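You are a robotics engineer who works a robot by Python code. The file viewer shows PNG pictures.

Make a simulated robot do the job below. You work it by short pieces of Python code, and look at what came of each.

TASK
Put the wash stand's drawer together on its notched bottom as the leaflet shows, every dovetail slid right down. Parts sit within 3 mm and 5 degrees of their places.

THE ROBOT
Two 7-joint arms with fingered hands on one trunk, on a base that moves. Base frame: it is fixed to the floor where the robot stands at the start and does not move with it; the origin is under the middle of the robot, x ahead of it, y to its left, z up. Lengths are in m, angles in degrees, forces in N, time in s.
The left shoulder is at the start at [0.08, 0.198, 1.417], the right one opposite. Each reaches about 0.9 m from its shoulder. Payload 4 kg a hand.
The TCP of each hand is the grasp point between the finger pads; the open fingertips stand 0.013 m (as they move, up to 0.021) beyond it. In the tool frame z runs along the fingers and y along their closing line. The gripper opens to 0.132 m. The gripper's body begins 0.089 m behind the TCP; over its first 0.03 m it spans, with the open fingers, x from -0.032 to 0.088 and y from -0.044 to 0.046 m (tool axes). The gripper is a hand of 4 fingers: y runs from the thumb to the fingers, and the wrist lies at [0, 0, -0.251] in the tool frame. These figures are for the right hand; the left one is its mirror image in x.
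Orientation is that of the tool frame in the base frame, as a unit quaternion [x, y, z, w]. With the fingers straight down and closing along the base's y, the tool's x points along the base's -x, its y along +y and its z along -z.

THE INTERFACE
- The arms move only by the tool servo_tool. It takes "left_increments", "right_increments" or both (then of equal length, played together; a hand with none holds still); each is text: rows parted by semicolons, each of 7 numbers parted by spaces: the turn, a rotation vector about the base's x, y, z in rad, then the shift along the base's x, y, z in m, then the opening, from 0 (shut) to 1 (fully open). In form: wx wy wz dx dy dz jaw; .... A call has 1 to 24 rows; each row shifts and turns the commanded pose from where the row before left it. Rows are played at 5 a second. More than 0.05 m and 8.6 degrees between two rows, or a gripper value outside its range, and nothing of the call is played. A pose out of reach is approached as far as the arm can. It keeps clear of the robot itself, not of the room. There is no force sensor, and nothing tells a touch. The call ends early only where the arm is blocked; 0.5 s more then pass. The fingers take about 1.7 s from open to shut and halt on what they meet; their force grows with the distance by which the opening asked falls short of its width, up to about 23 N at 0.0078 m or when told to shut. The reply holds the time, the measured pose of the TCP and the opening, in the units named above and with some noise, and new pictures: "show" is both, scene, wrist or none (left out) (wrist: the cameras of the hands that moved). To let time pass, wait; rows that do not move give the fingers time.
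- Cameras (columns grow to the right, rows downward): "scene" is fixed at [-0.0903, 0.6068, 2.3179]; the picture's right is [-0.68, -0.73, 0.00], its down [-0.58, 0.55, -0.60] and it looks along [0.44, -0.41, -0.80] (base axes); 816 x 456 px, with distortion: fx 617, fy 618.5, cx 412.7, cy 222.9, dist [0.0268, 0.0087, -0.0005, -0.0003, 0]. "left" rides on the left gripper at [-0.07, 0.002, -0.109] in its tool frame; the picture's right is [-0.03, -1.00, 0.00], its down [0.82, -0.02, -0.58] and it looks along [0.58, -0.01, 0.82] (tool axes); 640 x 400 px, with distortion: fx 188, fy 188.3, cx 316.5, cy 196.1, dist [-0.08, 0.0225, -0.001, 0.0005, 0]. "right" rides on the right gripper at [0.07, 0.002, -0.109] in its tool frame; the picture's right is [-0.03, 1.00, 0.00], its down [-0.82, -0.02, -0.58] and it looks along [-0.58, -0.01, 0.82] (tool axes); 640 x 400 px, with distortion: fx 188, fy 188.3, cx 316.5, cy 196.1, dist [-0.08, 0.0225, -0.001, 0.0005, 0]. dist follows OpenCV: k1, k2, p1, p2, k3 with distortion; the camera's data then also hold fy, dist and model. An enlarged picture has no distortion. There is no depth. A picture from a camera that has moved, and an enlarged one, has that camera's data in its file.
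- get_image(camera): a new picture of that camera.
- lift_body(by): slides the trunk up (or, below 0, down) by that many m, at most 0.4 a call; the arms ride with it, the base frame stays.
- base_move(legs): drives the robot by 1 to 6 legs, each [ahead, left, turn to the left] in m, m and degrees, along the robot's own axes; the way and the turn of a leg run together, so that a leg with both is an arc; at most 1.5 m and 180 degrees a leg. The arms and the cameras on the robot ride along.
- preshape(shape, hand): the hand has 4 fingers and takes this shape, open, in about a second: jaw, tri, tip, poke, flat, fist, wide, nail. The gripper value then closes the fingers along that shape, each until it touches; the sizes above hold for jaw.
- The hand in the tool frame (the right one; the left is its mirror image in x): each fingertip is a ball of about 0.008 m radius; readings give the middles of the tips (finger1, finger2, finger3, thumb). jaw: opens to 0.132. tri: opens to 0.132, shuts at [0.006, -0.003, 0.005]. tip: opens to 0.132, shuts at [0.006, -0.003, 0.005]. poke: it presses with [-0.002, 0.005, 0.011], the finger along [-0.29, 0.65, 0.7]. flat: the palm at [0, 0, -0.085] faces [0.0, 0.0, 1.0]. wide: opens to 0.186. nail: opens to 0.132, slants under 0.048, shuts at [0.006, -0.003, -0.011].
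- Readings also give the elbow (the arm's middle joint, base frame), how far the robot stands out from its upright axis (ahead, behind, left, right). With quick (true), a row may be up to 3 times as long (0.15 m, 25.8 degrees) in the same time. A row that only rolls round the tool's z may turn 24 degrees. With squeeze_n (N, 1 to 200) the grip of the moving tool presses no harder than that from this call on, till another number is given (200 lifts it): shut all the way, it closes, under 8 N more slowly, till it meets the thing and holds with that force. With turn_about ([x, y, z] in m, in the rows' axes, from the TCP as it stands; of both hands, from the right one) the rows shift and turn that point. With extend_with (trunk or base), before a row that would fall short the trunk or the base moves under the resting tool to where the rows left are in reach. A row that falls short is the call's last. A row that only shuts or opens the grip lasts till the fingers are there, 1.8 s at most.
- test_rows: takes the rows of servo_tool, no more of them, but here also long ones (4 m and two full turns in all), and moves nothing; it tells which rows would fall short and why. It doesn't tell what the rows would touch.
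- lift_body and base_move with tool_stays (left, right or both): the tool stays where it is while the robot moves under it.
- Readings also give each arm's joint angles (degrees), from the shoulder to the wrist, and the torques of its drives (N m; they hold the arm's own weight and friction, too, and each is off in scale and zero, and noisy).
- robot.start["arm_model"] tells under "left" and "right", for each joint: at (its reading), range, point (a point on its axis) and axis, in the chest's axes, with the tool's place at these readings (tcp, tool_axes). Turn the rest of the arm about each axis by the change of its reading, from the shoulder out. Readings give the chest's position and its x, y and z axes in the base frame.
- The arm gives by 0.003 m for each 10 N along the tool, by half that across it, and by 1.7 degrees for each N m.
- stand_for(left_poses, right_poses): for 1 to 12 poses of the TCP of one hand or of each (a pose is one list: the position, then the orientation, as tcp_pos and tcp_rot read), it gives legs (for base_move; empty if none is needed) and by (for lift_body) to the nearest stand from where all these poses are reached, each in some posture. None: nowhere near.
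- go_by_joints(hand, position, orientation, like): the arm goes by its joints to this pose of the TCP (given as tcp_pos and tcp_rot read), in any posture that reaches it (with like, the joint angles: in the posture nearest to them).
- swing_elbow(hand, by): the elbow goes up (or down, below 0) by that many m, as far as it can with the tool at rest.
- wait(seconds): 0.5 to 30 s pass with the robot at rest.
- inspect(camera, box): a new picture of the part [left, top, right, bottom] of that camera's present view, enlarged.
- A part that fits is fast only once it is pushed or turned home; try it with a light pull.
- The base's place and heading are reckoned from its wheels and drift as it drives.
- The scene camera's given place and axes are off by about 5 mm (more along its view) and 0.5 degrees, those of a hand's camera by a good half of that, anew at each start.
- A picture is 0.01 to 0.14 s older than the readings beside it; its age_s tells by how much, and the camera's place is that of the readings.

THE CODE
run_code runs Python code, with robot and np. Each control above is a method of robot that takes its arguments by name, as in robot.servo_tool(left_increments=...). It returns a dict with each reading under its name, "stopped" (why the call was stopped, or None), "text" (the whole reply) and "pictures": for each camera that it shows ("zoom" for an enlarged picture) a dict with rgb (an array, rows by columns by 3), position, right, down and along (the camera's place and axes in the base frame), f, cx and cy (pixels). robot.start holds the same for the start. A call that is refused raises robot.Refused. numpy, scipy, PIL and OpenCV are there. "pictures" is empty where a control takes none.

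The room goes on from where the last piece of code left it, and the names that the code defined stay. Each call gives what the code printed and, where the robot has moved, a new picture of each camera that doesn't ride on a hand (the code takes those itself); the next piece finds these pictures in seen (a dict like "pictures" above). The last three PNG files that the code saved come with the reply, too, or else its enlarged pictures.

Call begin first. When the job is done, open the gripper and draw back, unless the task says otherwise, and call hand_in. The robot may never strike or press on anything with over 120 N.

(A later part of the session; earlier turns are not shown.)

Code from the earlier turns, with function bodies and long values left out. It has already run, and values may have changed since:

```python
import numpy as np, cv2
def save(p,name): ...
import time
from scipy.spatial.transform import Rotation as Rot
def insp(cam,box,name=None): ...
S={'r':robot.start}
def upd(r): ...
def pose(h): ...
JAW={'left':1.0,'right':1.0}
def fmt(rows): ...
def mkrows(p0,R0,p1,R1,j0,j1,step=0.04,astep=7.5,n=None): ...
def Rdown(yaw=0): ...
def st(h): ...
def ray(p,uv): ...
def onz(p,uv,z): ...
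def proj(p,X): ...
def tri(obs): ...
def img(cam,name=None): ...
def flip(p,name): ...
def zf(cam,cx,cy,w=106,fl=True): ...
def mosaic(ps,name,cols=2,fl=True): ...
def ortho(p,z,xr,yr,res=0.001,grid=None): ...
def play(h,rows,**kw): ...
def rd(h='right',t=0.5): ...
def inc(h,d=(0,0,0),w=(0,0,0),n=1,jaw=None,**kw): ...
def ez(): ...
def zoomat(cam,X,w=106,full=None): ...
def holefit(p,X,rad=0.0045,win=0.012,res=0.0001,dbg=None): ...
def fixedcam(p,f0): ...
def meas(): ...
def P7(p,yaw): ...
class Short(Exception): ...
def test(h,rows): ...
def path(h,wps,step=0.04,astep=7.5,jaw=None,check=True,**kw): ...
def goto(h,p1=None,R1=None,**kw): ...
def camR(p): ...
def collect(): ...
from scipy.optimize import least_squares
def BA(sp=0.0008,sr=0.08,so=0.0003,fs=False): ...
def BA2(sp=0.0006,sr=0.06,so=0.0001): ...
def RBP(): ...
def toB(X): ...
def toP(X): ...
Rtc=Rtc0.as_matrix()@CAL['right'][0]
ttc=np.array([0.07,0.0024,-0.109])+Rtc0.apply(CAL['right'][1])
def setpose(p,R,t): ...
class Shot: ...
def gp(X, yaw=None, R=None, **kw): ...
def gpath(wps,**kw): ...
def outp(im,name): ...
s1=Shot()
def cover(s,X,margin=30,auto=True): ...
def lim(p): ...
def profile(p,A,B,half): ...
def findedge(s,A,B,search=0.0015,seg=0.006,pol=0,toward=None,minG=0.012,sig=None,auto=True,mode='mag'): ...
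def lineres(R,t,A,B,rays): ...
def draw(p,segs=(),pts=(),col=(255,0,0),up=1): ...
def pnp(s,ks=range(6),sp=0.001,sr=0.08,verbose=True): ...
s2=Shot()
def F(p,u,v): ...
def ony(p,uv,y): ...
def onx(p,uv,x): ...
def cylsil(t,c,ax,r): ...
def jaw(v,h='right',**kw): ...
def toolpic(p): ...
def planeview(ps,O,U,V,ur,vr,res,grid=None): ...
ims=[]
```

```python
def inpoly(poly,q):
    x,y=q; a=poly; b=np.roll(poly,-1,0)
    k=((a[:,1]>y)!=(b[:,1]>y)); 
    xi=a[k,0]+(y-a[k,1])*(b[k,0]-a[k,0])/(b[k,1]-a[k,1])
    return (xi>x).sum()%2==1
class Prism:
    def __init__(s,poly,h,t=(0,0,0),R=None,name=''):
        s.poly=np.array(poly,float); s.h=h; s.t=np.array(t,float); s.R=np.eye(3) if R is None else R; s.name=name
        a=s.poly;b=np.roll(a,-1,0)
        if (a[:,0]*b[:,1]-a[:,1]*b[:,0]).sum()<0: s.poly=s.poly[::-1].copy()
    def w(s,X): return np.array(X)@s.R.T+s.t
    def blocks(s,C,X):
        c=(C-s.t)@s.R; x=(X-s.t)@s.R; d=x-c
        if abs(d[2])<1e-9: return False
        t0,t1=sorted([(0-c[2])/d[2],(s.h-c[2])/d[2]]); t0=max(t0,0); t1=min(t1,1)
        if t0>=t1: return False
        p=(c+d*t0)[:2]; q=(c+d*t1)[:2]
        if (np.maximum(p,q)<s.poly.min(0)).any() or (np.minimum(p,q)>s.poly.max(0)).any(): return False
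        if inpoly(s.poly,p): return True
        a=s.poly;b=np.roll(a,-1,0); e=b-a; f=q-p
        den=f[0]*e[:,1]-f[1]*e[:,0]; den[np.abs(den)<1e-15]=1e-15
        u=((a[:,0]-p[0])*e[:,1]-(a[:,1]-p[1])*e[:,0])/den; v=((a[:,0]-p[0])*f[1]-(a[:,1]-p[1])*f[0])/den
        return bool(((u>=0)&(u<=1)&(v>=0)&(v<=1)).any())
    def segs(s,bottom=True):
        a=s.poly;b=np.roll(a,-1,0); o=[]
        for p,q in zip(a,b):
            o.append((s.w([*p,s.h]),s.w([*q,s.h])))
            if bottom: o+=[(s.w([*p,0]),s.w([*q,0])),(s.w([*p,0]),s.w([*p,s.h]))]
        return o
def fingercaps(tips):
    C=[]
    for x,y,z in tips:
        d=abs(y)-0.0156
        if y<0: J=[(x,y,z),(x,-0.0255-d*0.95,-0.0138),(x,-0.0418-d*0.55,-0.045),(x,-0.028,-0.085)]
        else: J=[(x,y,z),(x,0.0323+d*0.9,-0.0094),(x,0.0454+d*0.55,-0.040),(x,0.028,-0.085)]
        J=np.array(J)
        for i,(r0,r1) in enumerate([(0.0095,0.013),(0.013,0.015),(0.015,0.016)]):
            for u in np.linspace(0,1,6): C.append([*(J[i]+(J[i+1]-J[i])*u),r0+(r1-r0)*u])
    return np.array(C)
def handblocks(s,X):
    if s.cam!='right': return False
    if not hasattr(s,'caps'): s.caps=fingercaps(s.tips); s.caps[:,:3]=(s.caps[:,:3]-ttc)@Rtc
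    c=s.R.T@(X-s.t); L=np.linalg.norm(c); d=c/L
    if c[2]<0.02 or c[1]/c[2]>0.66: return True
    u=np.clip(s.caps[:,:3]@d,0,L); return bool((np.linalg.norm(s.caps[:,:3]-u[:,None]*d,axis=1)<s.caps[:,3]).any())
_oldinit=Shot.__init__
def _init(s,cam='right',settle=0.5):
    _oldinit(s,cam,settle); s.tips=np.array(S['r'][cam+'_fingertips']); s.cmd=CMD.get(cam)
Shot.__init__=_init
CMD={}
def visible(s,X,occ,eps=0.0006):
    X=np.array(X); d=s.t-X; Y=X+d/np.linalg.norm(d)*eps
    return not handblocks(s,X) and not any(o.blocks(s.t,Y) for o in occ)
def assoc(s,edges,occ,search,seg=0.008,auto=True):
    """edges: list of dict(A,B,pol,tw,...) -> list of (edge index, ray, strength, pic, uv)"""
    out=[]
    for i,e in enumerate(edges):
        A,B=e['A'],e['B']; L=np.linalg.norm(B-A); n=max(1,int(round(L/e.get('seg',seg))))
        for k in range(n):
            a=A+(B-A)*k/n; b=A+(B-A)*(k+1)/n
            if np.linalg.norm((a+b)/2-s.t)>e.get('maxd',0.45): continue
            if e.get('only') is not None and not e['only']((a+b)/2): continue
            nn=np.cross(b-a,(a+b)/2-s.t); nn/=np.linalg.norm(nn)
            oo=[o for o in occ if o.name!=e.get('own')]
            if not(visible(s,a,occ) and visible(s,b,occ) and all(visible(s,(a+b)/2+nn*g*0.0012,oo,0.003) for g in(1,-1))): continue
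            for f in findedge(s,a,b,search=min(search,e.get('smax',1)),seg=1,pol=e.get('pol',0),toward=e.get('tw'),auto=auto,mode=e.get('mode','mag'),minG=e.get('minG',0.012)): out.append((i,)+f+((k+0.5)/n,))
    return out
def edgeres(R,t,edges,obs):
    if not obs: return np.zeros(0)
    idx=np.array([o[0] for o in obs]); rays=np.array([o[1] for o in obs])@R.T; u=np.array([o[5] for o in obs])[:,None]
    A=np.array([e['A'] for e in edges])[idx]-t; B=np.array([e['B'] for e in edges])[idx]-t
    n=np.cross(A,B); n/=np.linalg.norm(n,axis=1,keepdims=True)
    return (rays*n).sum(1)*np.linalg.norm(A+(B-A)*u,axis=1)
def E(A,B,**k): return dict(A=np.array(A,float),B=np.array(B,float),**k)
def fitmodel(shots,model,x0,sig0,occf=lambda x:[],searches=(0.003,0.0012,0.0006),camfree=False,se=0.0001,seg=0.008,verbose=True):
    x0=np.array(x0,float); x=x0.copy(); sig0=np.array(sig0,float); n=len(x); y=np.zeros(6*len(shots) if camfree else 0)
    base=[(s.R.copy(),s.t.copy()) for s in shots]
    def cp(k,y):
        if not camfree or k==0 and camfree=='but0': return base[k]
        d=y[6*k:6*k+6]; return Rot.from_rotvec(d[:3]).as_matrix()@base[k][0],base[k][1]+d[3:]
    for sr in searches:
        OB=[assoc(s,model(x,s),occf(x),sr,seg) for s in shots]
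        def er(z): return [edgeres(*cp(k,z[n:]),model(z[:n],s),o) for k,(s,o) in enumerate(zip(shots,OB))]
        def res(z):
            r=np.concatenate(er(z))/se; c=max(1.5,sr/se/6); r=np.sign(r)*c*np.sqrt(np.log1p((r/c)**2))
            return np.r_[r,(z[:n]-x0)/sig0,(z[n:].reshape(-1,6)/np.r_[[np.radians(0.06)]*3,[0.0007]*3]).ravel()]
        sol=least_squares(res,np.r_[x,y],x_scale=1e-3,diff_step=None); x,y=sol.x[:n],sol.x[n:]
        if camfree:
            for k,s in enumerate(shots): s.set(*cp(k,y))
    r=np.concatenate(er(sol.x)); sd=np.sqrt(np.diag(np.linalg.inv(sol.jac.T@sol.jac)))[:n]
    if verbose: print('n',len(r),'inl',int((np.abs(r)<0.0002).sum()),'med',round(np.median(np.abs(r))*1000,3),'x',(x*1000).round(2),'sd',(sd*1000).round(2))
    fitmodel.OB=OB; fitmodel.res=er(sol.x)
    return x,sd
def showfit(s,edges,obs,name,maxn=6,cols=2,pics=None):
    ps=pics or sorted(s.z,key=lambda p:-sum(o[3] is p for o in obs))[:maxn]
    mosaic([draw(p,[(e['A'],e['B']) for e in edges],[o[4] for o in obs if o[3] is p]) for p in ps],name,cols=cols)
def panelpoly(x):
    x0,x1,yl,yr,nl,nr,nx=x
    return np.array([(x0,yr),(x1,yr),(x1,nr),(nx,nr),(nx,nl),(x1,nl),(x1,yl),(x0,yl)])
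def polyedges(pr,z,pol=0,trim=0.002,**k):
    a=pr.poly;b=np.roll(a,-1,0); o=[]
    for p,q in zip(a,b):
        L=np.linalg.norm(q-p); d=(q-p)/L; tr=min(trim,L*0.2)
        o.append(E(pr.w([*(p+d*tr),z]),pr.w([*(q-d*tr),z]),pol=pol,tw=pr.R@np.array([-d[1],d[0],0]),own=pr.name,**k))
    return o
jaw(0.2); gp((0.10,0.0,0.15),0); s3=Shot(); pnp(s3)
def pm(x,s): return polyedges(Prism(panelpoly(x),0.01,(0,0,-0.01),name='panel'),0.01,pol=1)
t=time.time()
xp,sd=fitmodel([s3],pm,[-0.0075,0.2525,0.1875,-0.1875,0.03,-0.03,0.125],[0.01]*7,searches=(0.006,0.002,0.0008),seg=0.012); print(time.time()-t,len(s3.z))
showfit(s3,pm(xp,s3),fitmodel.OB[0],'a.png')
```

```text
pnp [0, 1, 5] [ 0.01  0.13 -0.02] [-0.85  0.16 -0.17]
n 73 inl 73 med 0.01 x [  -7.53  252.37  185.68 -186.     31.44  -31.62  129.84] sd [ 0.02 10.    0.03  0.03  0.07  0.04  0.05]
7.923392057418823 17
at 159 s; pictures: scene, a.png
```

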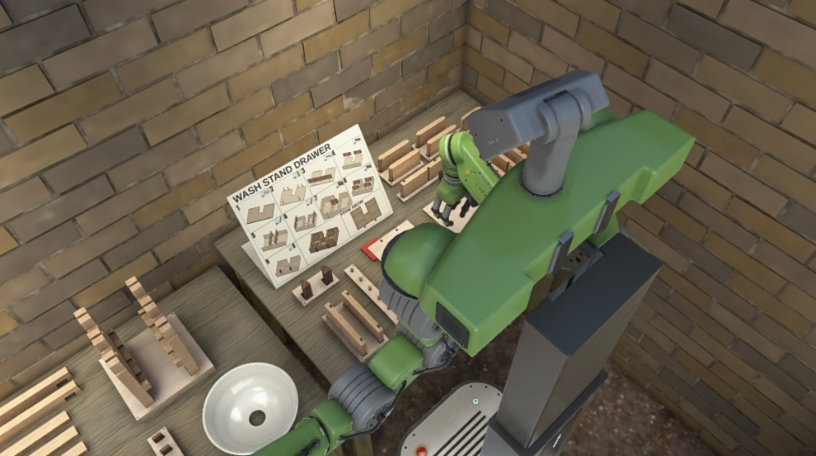

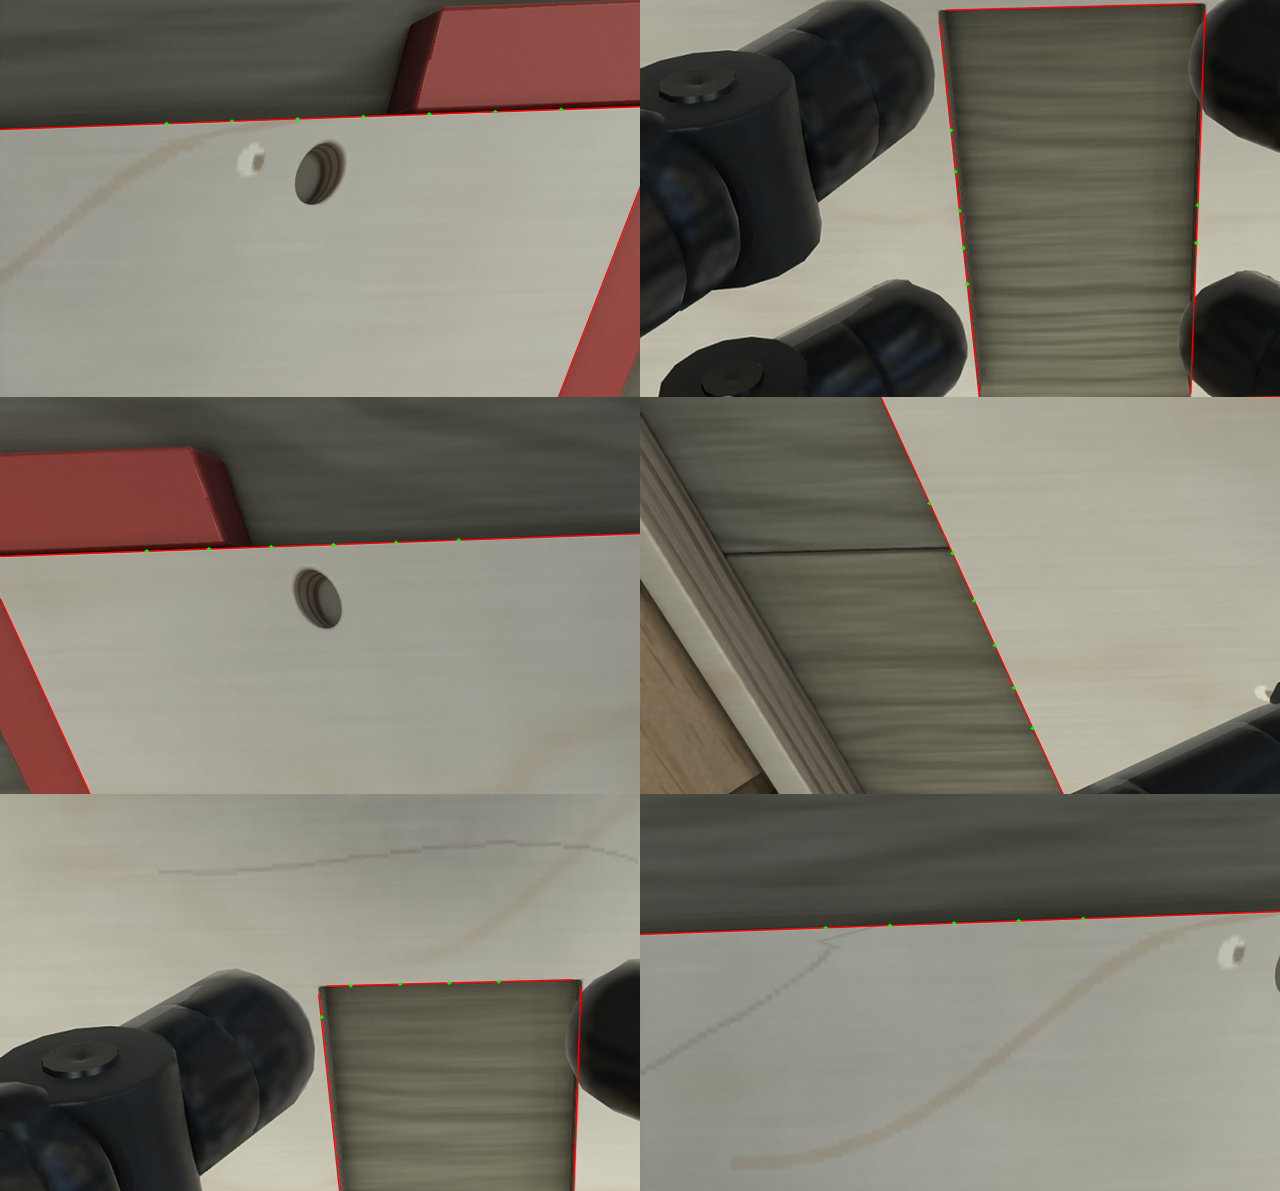

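```python
def lim(p):
    if '_l' not in p: p['_l']=p['rgb'].astype(np.float32)
    return p['_l']
_prof=profile
def profile(p,A,B,half):
    I,off,c,nrm=_prof(p,A,B,half); return I/(I.mean()+15),off,c,nrm
# command tracking
def path(h,wps,step=0.04,astep=7.5,jaw=None,check=True,**kw):
    p,R=CMD.get(h) or pose(h); rows=[]; j=JAW[h]
    for w in wps:
        p1=np.array(w[0],float); R1=w[1] if len(w)>1 and w[1] is not None else R
        j1=j if jaw is None else jaw
        rows+=mkrows(p,R,p1,R1,j,j1,step,astep); p,R,j=p1,R1,j1
    if check:
        ok,t=test(h,rows)
        if not ok: raise Short(t.split('\n')[0])
    r=play(h,rows,**kw)
    if r['stopped'] or r['bad']: raise Short(str(r['stopped'])+str(r['bad']))
    return r
def goto(h,p1=None,R1=None,**kw):
    p0,R0=CMD.get(h) or pose(h)
    return path(h,[(p0 if p1 is None else p1,R1)],**kw)
def play(h,rows,**kw):
    r=None
    if CMD.get(h) is None: CMD[h]=pose(h)
    for i in range(0,len(rows),24):
        ch=rows[i:i+24]
        r=upd(robot.servo_tool(**{h+'_increments':fmt(ch)},**kw))
        JAW[h]=ch[-1][6]
        bad=[l for l in r['text'].split('\n') if 'out of reach' in l or 'short' in l or 'blocked' in l]
        r['bad']=bad
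        if r['stopped'] or bad: print('STOPPED',r['stopped'],bad); CMD[h]=pose(h); break
        p,R=CMD[h]
        for c in ch: p=p+np.array(c[3:6]); R=Rot.from_rotvec(c[:3])*R
        CMD[h]=(p,R)
    return r
def cmdP(): p,R=CMD['right']; return toP(p),RBP().inv()*R
def dev(s):
    p,R=s.tool(); c,Rc=s.cmd; c=toP(c); Rc=RBP().inv()*Rc
    return (p-c)*1000,np.degrees((R*Rc.inv()).as_rotvec())
PANEL=Prism(panelpoly([-0.0075,0.2525,0.1858,-0.1858,0.0316,-0.0316,0.1298]),0.01,(0,0,-0.01),name='panel')
jaw(1.0)
SV=[]
for pos,yaw in [((0.10,0.37,0.16),0),((0.10,0.29,0.16),90),((0.20,0.29,0.15),60)]:
    gp(pos,yaw); s=Shot(); pnp(s); SV.append(s); print(dev(s), (pose('right')[0]-CMD['right'][0])*1000)
    for X in [(0.02,0.345,0.05),(0.15,0.345,0.05),(0.02,0.40,0.05),(0.15,0.40,0.05),(0.245,0.33,0.04),(0.245,0.40,0.04)]: cover(s,X,margin=100)
ims=[planeview(s.z+[s.full],(0,0,0.06),(0,-1,0),(-1,0,0),(-0.44,-0.24),(-0.30,0.03),0.0004,0.02) for s in SV]
mosaic(ims,'a.png',cols=3)
```

```text
pnp [0, 4, 5] [-0.    0.    0.05] [ 0.67 -0.33  0.29]
(array([ 2.08245715, -1.36633987, -1.36597041]), array([-0.1900595 , -0.23603286, -0.04771131])) [ 1.91395826 -1.47052829 -1.75577751]
pnp [] [0. 0. 0.] [0. 0. 0.]
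(array([ 2.6429225 , -0.13872659,  0.74430516]), array([ 0.08337177,  0.0450856 , -0.06984244])) [-0.32684715  0.61427596  0.24422249]
pnp [2] [-0.04  0.02 -0.02] [-0.71 -1.23  0.23]
(array([ 3.43877944, -0.25736102,  1.27447895]), array([ 0.25729522, -0.19789587,  0.23114029])) [ 3.39214752 -1.53673081  1.04422249]
at 168 s; pictures: scene, a.png
```

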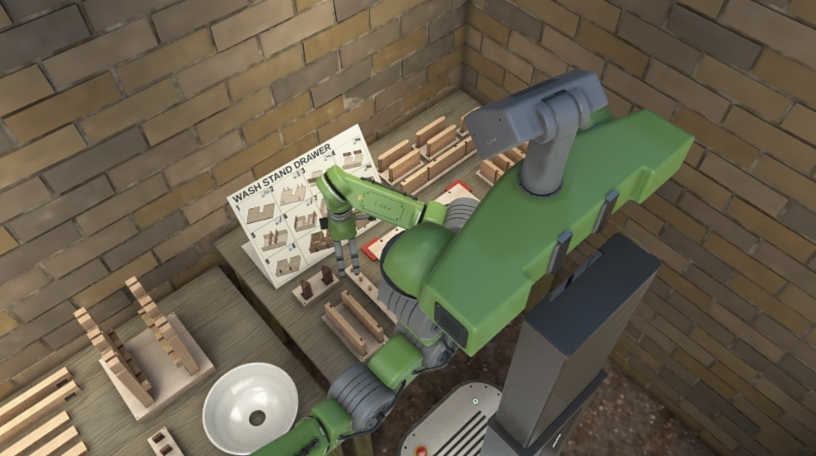

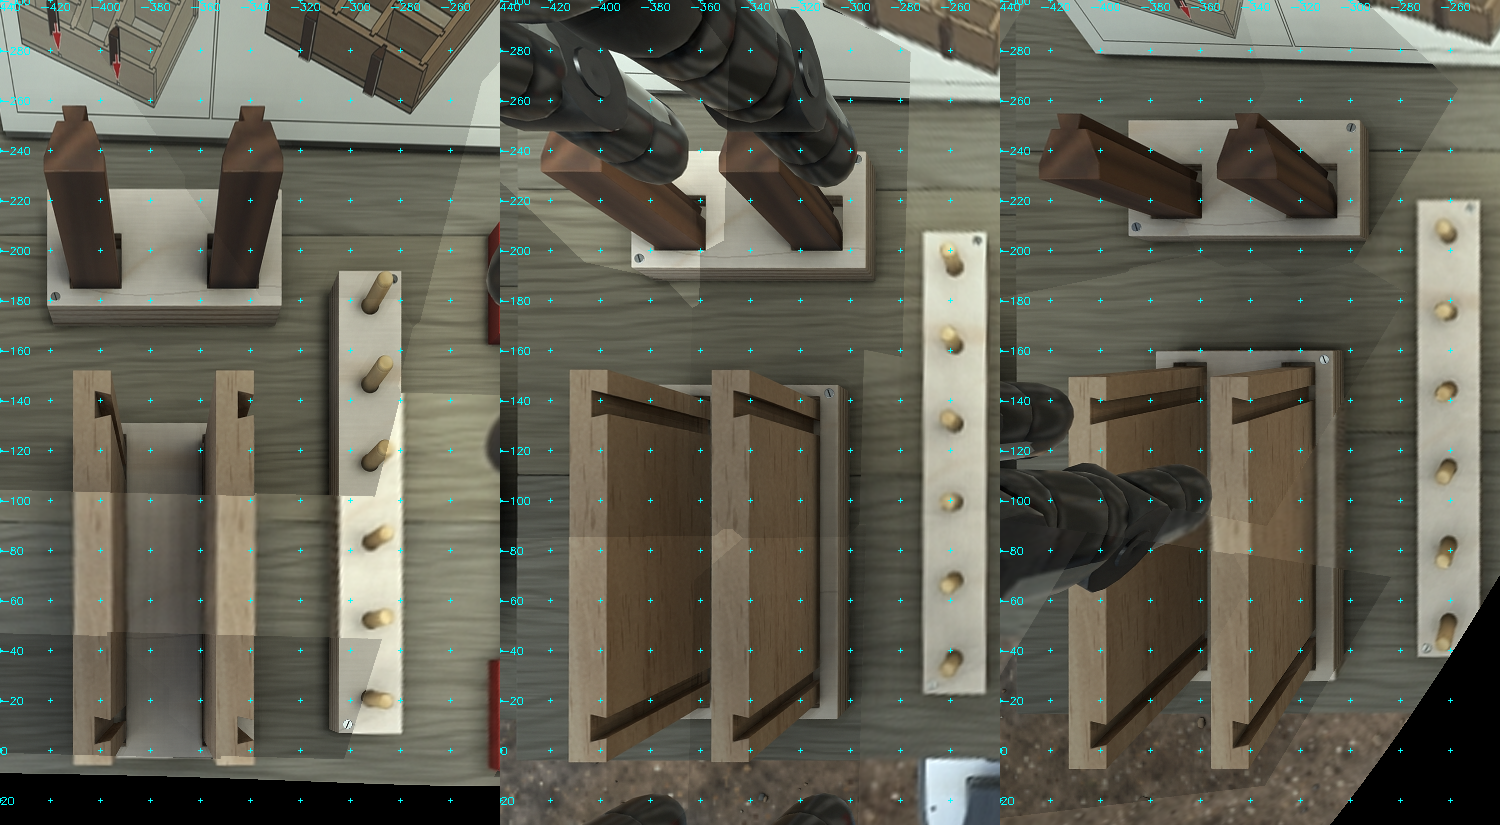

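```python
def board(L,T,gp_=(),gm=(),G=(0.006,0.007,0.010),tenon=None):
    """L between ends/shoulders; gp_ grooves on +y face, gm on -y face; G=(depth,neck,base); tenon=(len,neck,tip)"""
    d,nk,bs=G; P=[(-L/2,-T/2)]
    for u in sorted(gm): P+=[(u-nk/2,-T/2),(u-bs/2,-T/2+d),(u+bs/2,-T/2+d),(u+nk/2,-T/2)]
    P+=[(L/2,-T/2)]
    if tenon: l,a,b=tenon; P+=[(L/2,-a/2),(L/2+l,-b/2),(L/2+l,b/2),(L/2,a/2)]
    P+=[(L/2,T/2)]
    for u in sorted(gp_,reverse=True): P+=[(u+nk/2,T/2),(u+bs/2,T/2-d),(u-bs/2,T/2-d),(u-nk/2,T/2)]
    P+=[(-L/2,T/2)]
    if tenon: P+=[(-L/2,a/2),(-L/2-l,b/2),(-L/2-l,-b/2),(-L/2,-a/2)]
    return np.array(P)
def Rz(a): return Rot.from_euler('z',a).as_matrix()
def backs(x):
    L,T,g,d,nk,bs,zt=x[:7]; out=[]
    for i in range(2):
        cx,cy,a=x[7+3*i:10+3*i]
        out.append(Prism(board(L,T,gm=(-g,g),G=(d,nk,bs)),0.06,(cx,cy,zt-0.06),Rz(a),name='back%d'%i))
    return out
def bm(x,s): return sum([polyedges(p,p.h,pol=1,trim=0.0012) for p in backs(x)],[])
x0=[0.154,0.015,0.0635,0.006,0.007,0.010,0.063,0.073,0.345,0,0.073,0.401,0]
xb,sd=fitmodel(SV,bm,x0,[0.005]*13,occf=backs,searches=(0.003,0.0015,0.0008,0.0005),camfree=True)
showfit(SV[0],bm(xb,0),fitmodel.OB[0],'a.png',4); showfit(SV[1],bm(xb,0),fitmodel.OB[1],'b.png',4)
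```

```text
n 192 inl 186 med 0.02 x [ 1.5462e+02  1.4850e+01  6.3780e+01  6.3600e+00  1.4400e+01  4.1700e+00
  6.3330e+01  7.2890e+01  3.4660e+02  2.7000e-01  7.2870e+01  4.0268e+02
 -1.1800e+00] sd [0.72 0.07 0.3  0.05 0.76 0.73 1.01 0.45 0.53 0.7  0.45 0.72 0.77]
at 168 s; pictures: a.png, b.png
```

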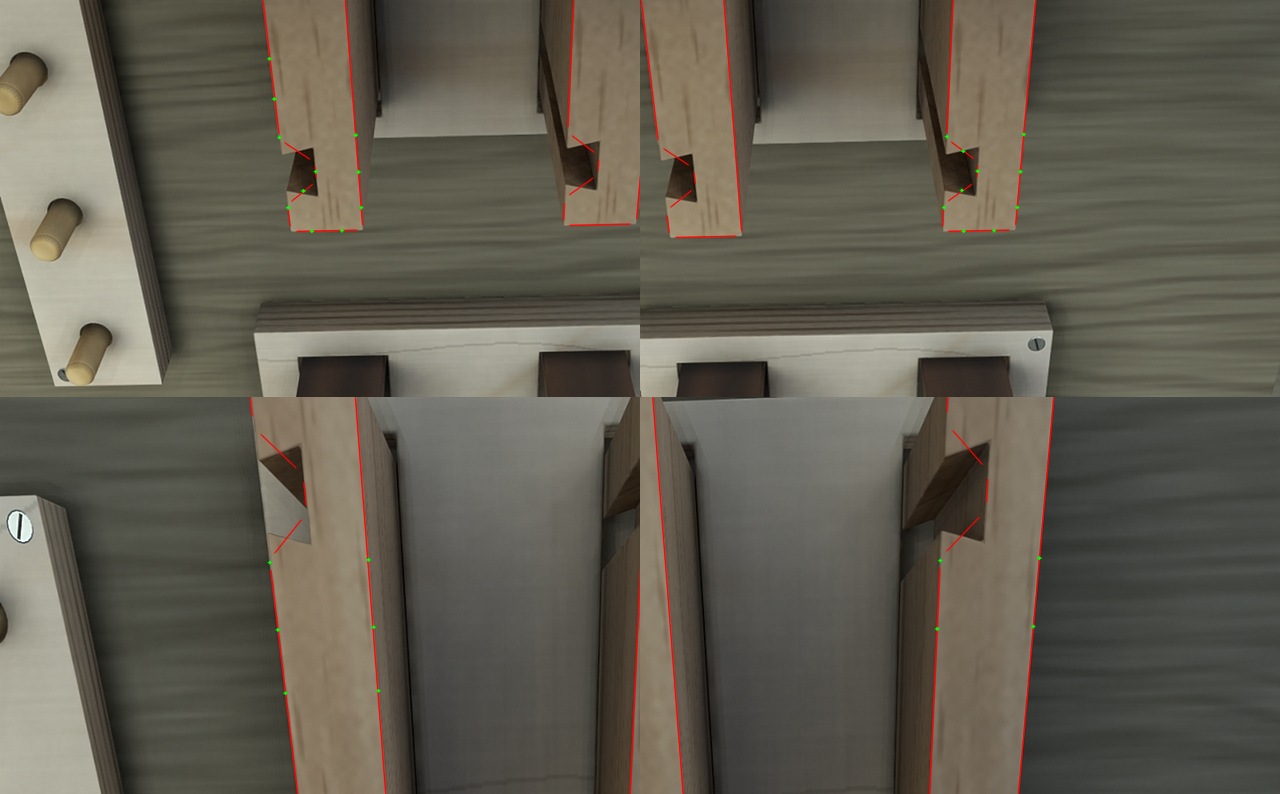

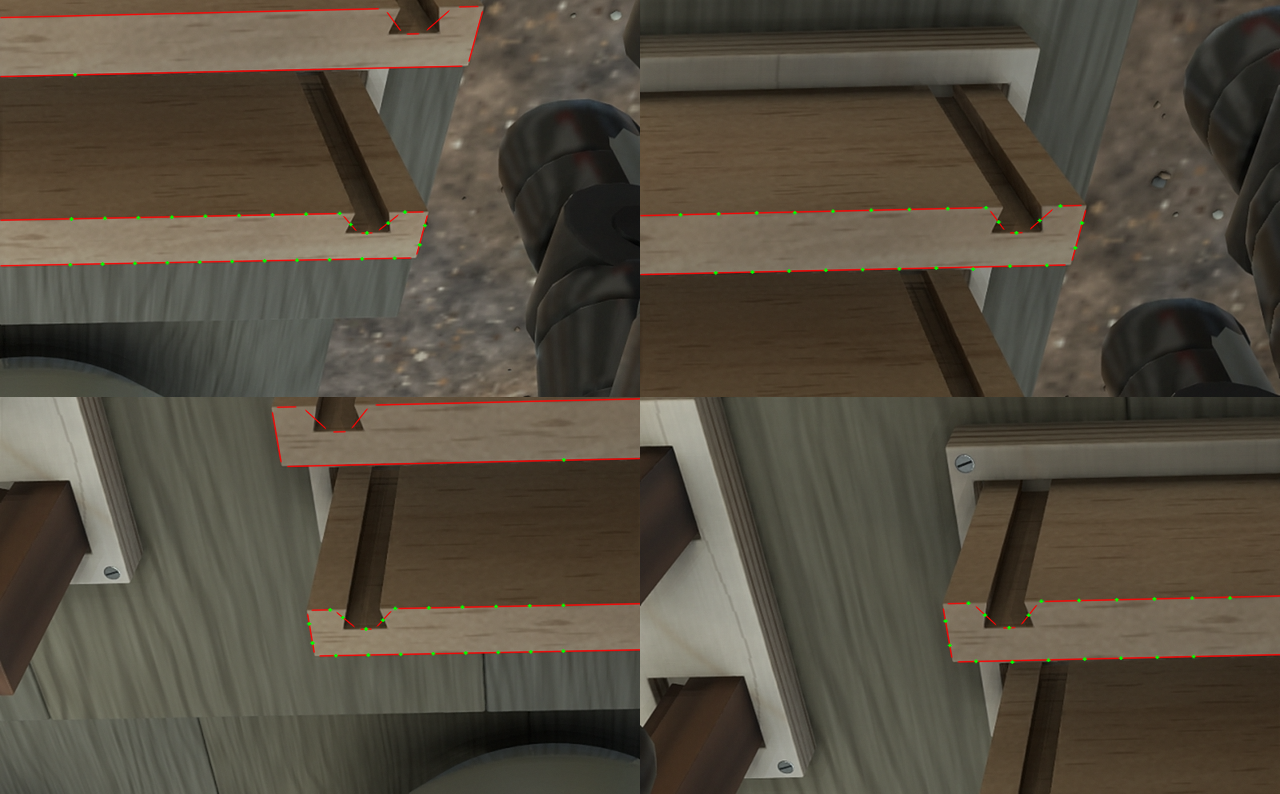

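```python
def polyedges(pr,z,pol=0,trim=0.002,**k):
    a=pr.poly;b=np.roll(a,-1,0); o=[]
    for p,q in zip(a,b):
        L=np.linalg.norm(q-p); d=(q-p)/L; tr=min(trim,L*0.17)
        kk=dict(k)
        if L<0.02: kk['seg']=(L-2*tr)/(2 if L>0.004 else 1)
        o.append(E(pr.w([*(p+d*tr),z]),pr.w([*(q-d*tr),z]),pol=pol,tw=pr.R@np.array([-d[1],d[0],0]),own=pr.name,**kk))
    return o
x0=xb.copy(); x0[4:6]=[0.008,0.011]
xb,sd=fitmodel(SV,bm,x0,[0.005]*13,occf=backs,searches=(0.001,0.0005),camfree=True)
np.set_printoptions(suppress=True,linewidth=200)
print(xb*1000)
ims=[planeview(s.z+[s.full],(0,0,0.0633),(0,-1,0),(-1,0,0),(-0.425,-0.32),(-0.265,-0.215),0.0001,0.01) for s in SV]
mosaic(ims,'a.png',cols=1)
```

```text
n 237 inl 230 med 0.018 x [ 1.5450e+02  1.4840e+01  6.3840e+01  6.3400e+00  7.9600e+00  1.0920e+01
  6.3420e+01  7.2960e+01  3.4654e+02  3.9000e-01  7.2950e+01  4.0258e+02
 -8.1000e-01] sd [0.71 0.07 0.29 0.04 0.12 0.13 1.   0.44 0.53 0.69 0.45 0.72 0.74]
[154.50173828  14.83870551  63.84147609   6.34267937   7.95800722  10.91666211  63.42304546  72.96098397 346.54129975   0.38881082  72.94919848 402.58287155  -0.81001284]
at 168 s; pictures: a.png
```

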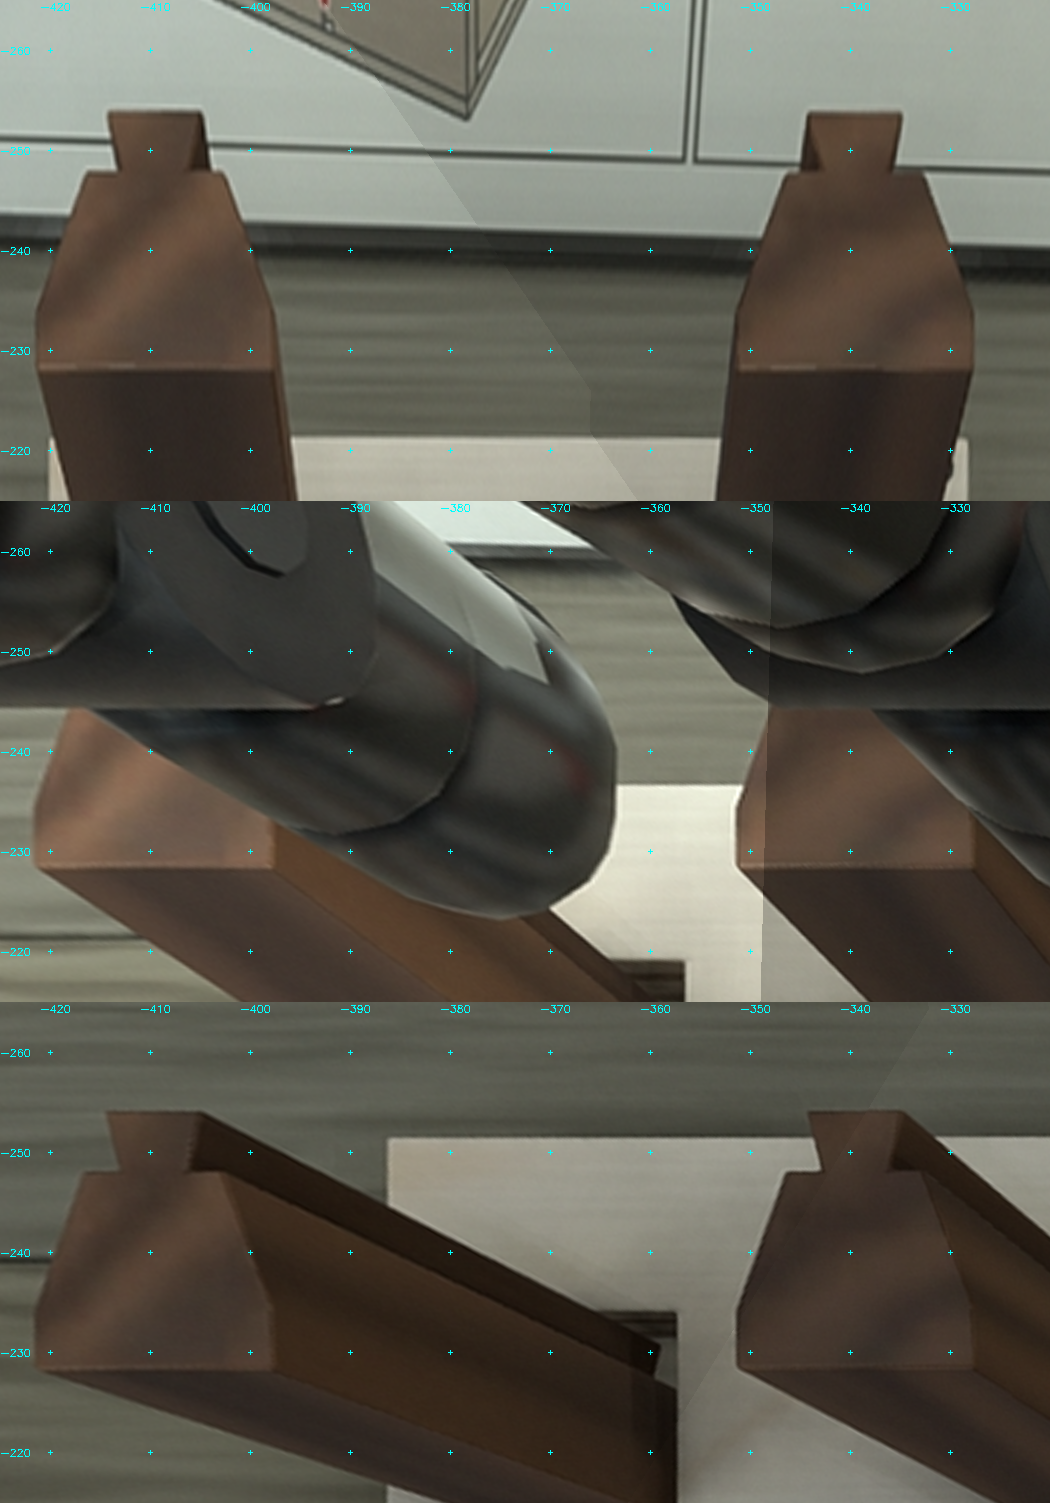

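```python
def dowedges(s,c0,c1,r=0.004,ends=(True,True),lo=0.0,hi=1.0):
    c0=np.array(c0,float);c1=np.array(c1,float); ax=(c1-c0)/np.linalg.norm(c1-c0); o=[]
    for off,w in cylsil(s.t,(c0+c1)/2,ax,r):
        o.append(E(c0+(c1-c0)*lo+off,c0+(c1-c0)*hi+off,pol=1,tw=-w,mode='chroma',seg=0.003,minG=0.008))
    v=s.t-c1; v=v-(v@ax)*ax; v/=np.linalg.norm(v); w=np.cross(ax,v)
    for c,sg,use in ((c0,1,ends[0]),(c1,-1,ends[1])):
        if not use: continue
        for a in np.radians([-60,-36,-12,12,36,60]):
            n=sg*v*np.cos(a)+w*np.sin(a); tt=np.cross(ax,n); m=c+n*(r-0.00002)
            o.append(E(m-tt*0.0007,m+tt*0.0007,pol=1,tw=-n,mode='chroma',seg=0.003,minG=0.008))
    return o
for s in (s1,s2): s.tips=np.array([[0.018,0.074,0.005],[-0.018,0.074,0.005],[-0.018,-0.074,0.005],[0.018,-0.074,0.005]])
def dm(x,s): return sum([dowedges(s,(x[2+2*k],x[3+2*k],0.008),(x[2+2*k],x[3+2*k],x[1]),x[0],ends=(False,True)) for k in range(6)],[])
_cover=cover
def cover(s,X,margin=30,auto=True): return _cover(s,X,margin,auto and s is S.get('shot'))
def _init(s,cam='right',settle=0.5):
    _oldinit(s,cam,settle); s.tips=np.array(S['r'][cam+'_fingertips']); s.cmd=CMD.get(cam); S['shot']=s
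Shot.__init__=_init
S['shot']=None
x0=[0.004,0.0223]+sum([[0.0175+0.04*k,0.2697] for k in range(6)],[])
xd,sd=fitmodel([s1,s2],dm,x0,[0.002]*14,searches=(0.0015,0.0007))
showfit(s1,dm(xd,s1),fitmodel.OB[0],'a.png',2); showfit(s2,dm(xd,s2),fitmodel.OB[1],'b.png',2)
def testP(wps):
    p,R=CMD['right']; rows=[]
    for X,yaw in wps:
        p1=toB(X); R1=RBP()*Rdown(yaw); rows+=mkrows(p,R,p1,R1,1,1,step=0.3,astep=60); p,R=p1,R1
    return robot.test_rows(right_increments=fmt(rows))['text'].split('\n')[0]
print(testP([((0.0175,0.288,0.10),90),((0.0175,0.288,0.022),90),((0.0175,0.288,0.07),90),((0,0.143,0.07),90),((0,0.143,0.02),90)]))
print(testP([((0.0575,0.288,0.10),90),((0,0.143,0.07),90),((0,-0.107,0.07),90),((0,-0.107,0.02),90)]))
print(testP([((0.2175,0.288,0.10),90),((0.2175,0.288,0.022),90),((0.245,0.157,0.07),90),((0.245,-0.12,0.07),90),((0.245,-0.12,0.02),90)]))
```

```text
n 156 inl 132 med 0.045 x [  3.92  22.26  18.11 269.96  57.53 270.09  97.57 269.89 137.55 269.95 177.44 269.73 217.42 269.73] sd [0.01 0.05 0.06 0.03 0.05 0.11 0.03 0.03 0.03 0.08 0.03 0.03 0.04 0.03]
every row is in reach
every row is in reach
every row is in reach
at 168 s; pictures: scene, a.png, b.png
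```

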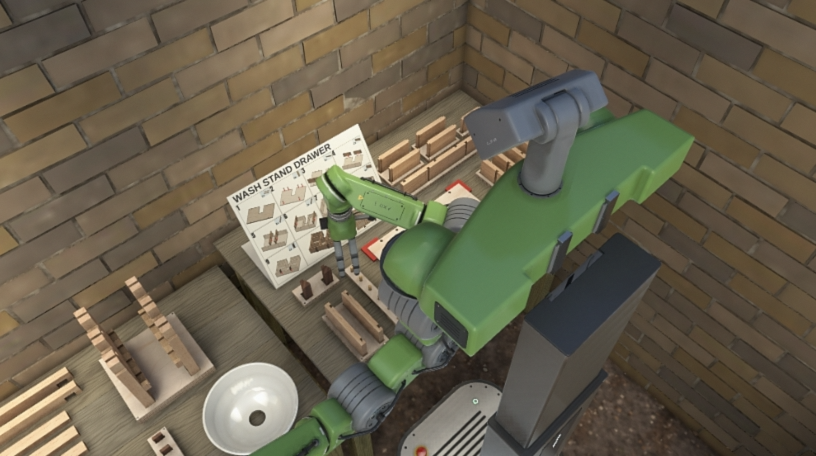

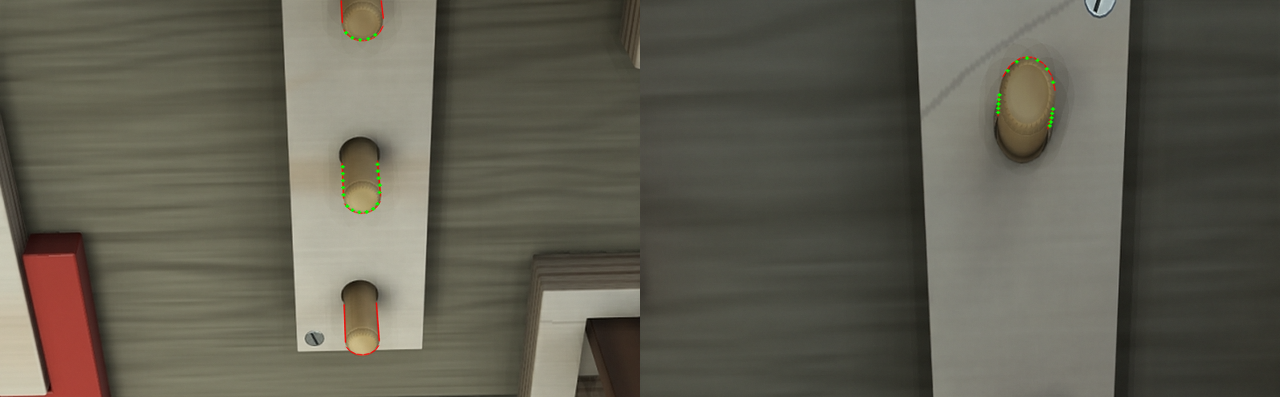

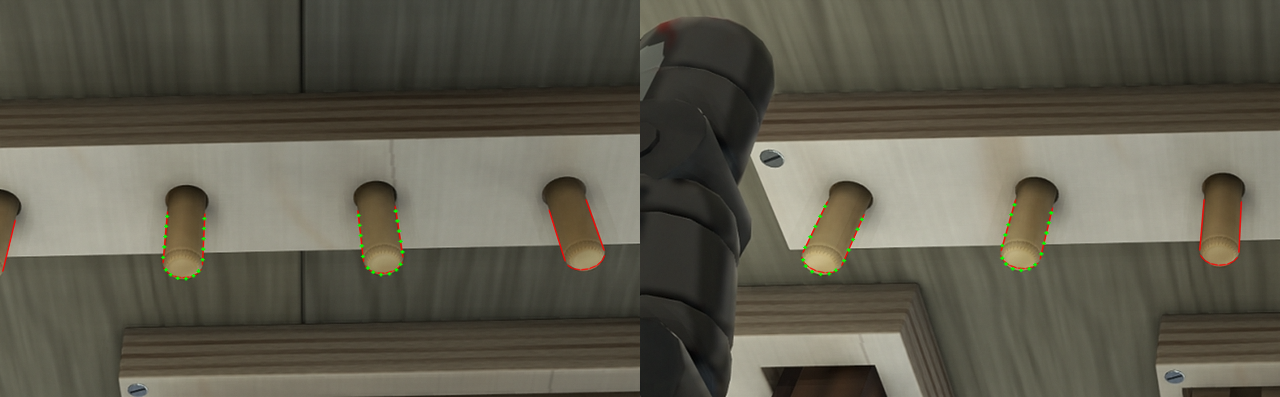

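```python
DW=[np.array([0.0175+0.04*k,0.27-0.00005*k]) for k in range(6)]; DW[0]=np.array([0.0178,0.27])
ZDT=0.0223
def loc_rack(k,verbose=True):
    s=Shot()
    def m(x,s): return sum([dowedges(s,(*DW[j],0.008),(*DW[j],ZDT),0.00393,ends=(False,True)) for j in range(k,min(6,k+3))],[])
    cover(s,(*DW[k],0.015),margin=100)
    fitmodel([s],m,[0],[1],searches=(0.003,0.001,0.0005),camfree=True,verbose=verbose)
    s.m=m(0,s); s.ob=fitmodel.OB[0]
    return s
jaw(0.14)
gpath([((0.10,0.28,0.13),90),((0.0175,0.288,0.09),90),((0.0175,0.288,0.05),90)]); st('right')
s=loc_rack(0); print(dev(s),s.tool()[0]*1000,(s.t-s.t0)*1000)
save(s.full,'a.png'); showfit(s,s.m,s.ob,'b.png',2)
```

```text
right t=173.1 [0.5213 0.1156 0.8803] rv [ 0.   -0.13 88.79] w 0.0173 q [-49.0, -17.9, 43.3, 73.0, 138.3, 121.5, 8.2]
n 46 inl 46 med 0.044 x [0.] sd [1000.]
(array([ 0.05186445,  1.34068933, -1.15597916]), array([ 0.2433698 , -0.0883424 , -0.26042697])) [ 17.55186445 289.34068933  48.84402084] [ 0.72243282  0.2696245  -0.80309268]
at 174 s; pictures: scene, a.png, b.png
```

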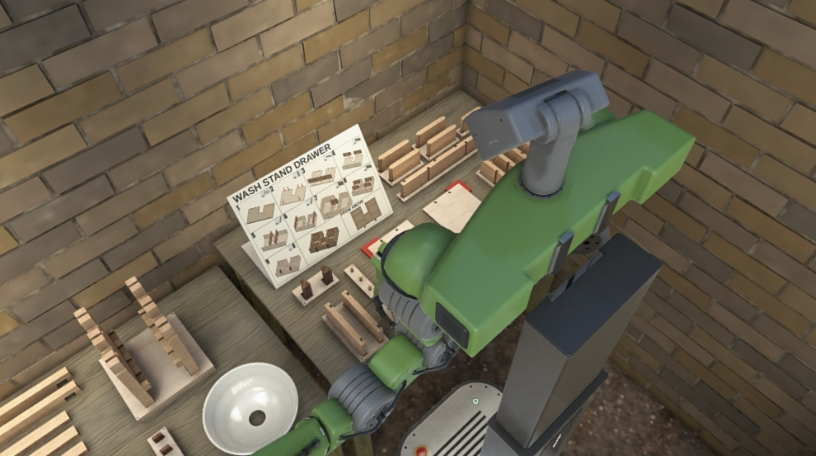

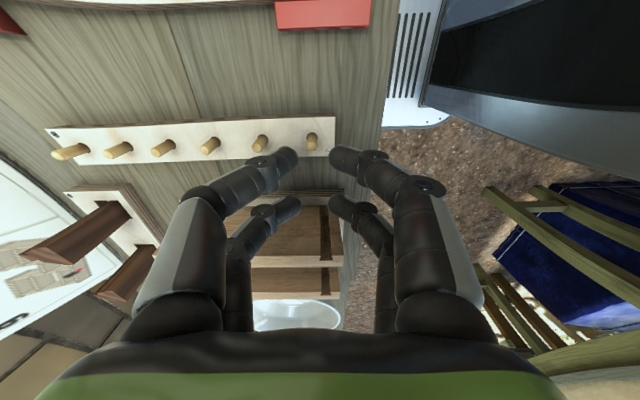

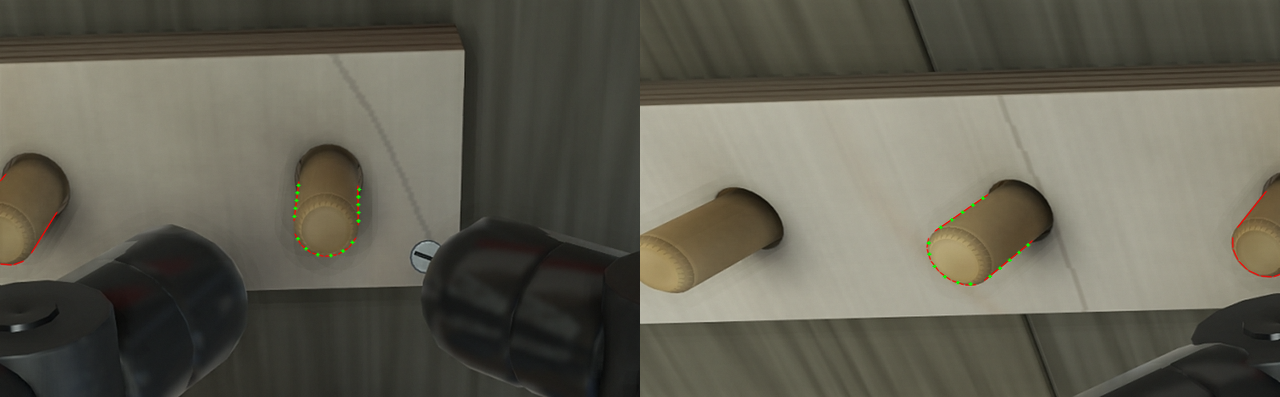

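```python
b=dev(s)[0]/1000
tgt=np.array([DW[0][0],DW[0][1]+0.018,0.022])
gp(tgt-b,step=0.01)
s=loc_rack(0); print(dev(s),(s.tool()[0]-tgt)*1000)
p=s.zoom((*DW[0],0.016)); outp(draw(p,[(e['A'],e['B']) for e in s.m],up=2),'a.png')
print(S['r']['right_fingertips'])
```

```text
n 36 inl 33 med 0.041 x [0.] sd [1000.]
(array([1.68464621, 2.48145574, 1.00925039]), array([ 0.31883462, -0.04298185, -0.22901776])) [1.63278176 1.14076642 2.16522955]
[[0.0176, 0.017, 0.0053], [-0.0173, 0.0171, 0.0061], [-0.0171, -0.0177, 0.005], [0.0174, -0.0164, 0.0055]]
at 175 s; pictures: scene, a.png
```

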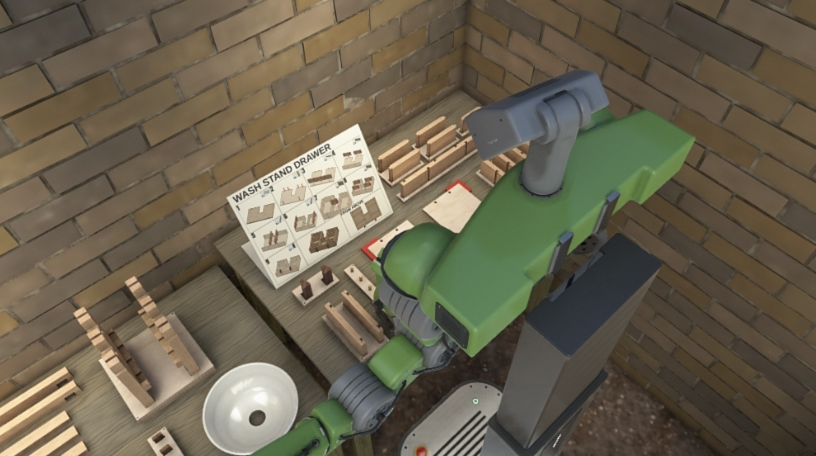

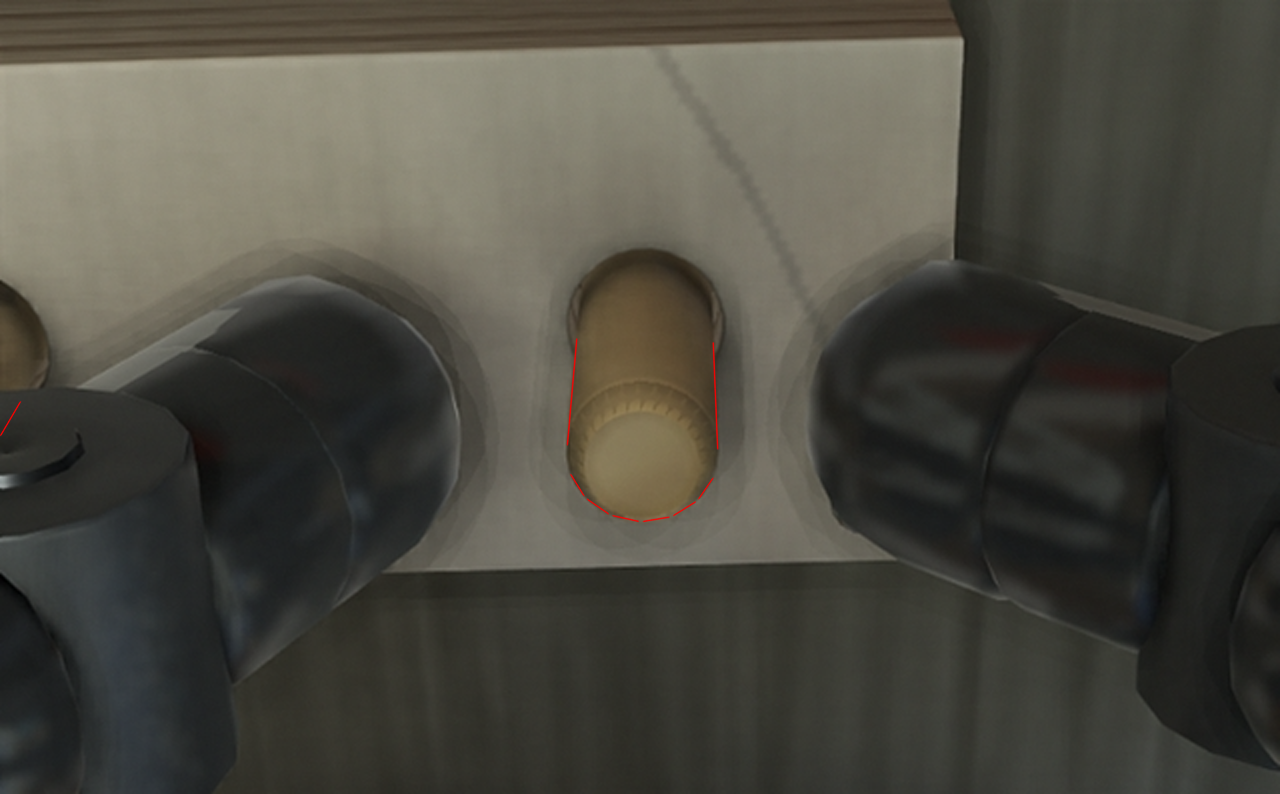

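```python
def nudge(d,w=(0,0,0),n=1,**kw):
    return inc('right',RBP().apply(np.array(d,float)),RBP().apply(np.array(w,float)),n=n,**kw)
tgt=np.array([DW[0][0]+0.0005,DW[0][1]+0.018,0.022])
for i in range(4):
    e=s.tool()[0]-tgt
    if abs(e[0])<0.0008 and abs(e[1])<0.0004 and abs(e[2])<0.001: break
    nudge(-e*0.7); s=loc_rack(0,False); print(dev(s)[0],(s.tool()[0]-tgt)*1000)
r=jaw(0.0,squeeze_n=10); r=upd(robot.wait(seconds=0.5)); print(r['right_width'],r['right_fingertips'])
s=Shot(); p=s.zoom((*DW[0],0.016)); outp(draw(p,[],up=2),'a.png'); save(s.full,'b.png')
```

```text
[1.15991945 2.44927602 0.53874298] [-0.18489223  0.3100502   0.17906145]
0.0 [[0.0174, 0.0097, 0.0053], [-0.0183, 0.0039, 0.0046], [-0.0177, -0.0065, 0.0052], [0.0181, -0.0078, 0.0048]]
at 178 s; pictures: scene, a.png, b.png
```

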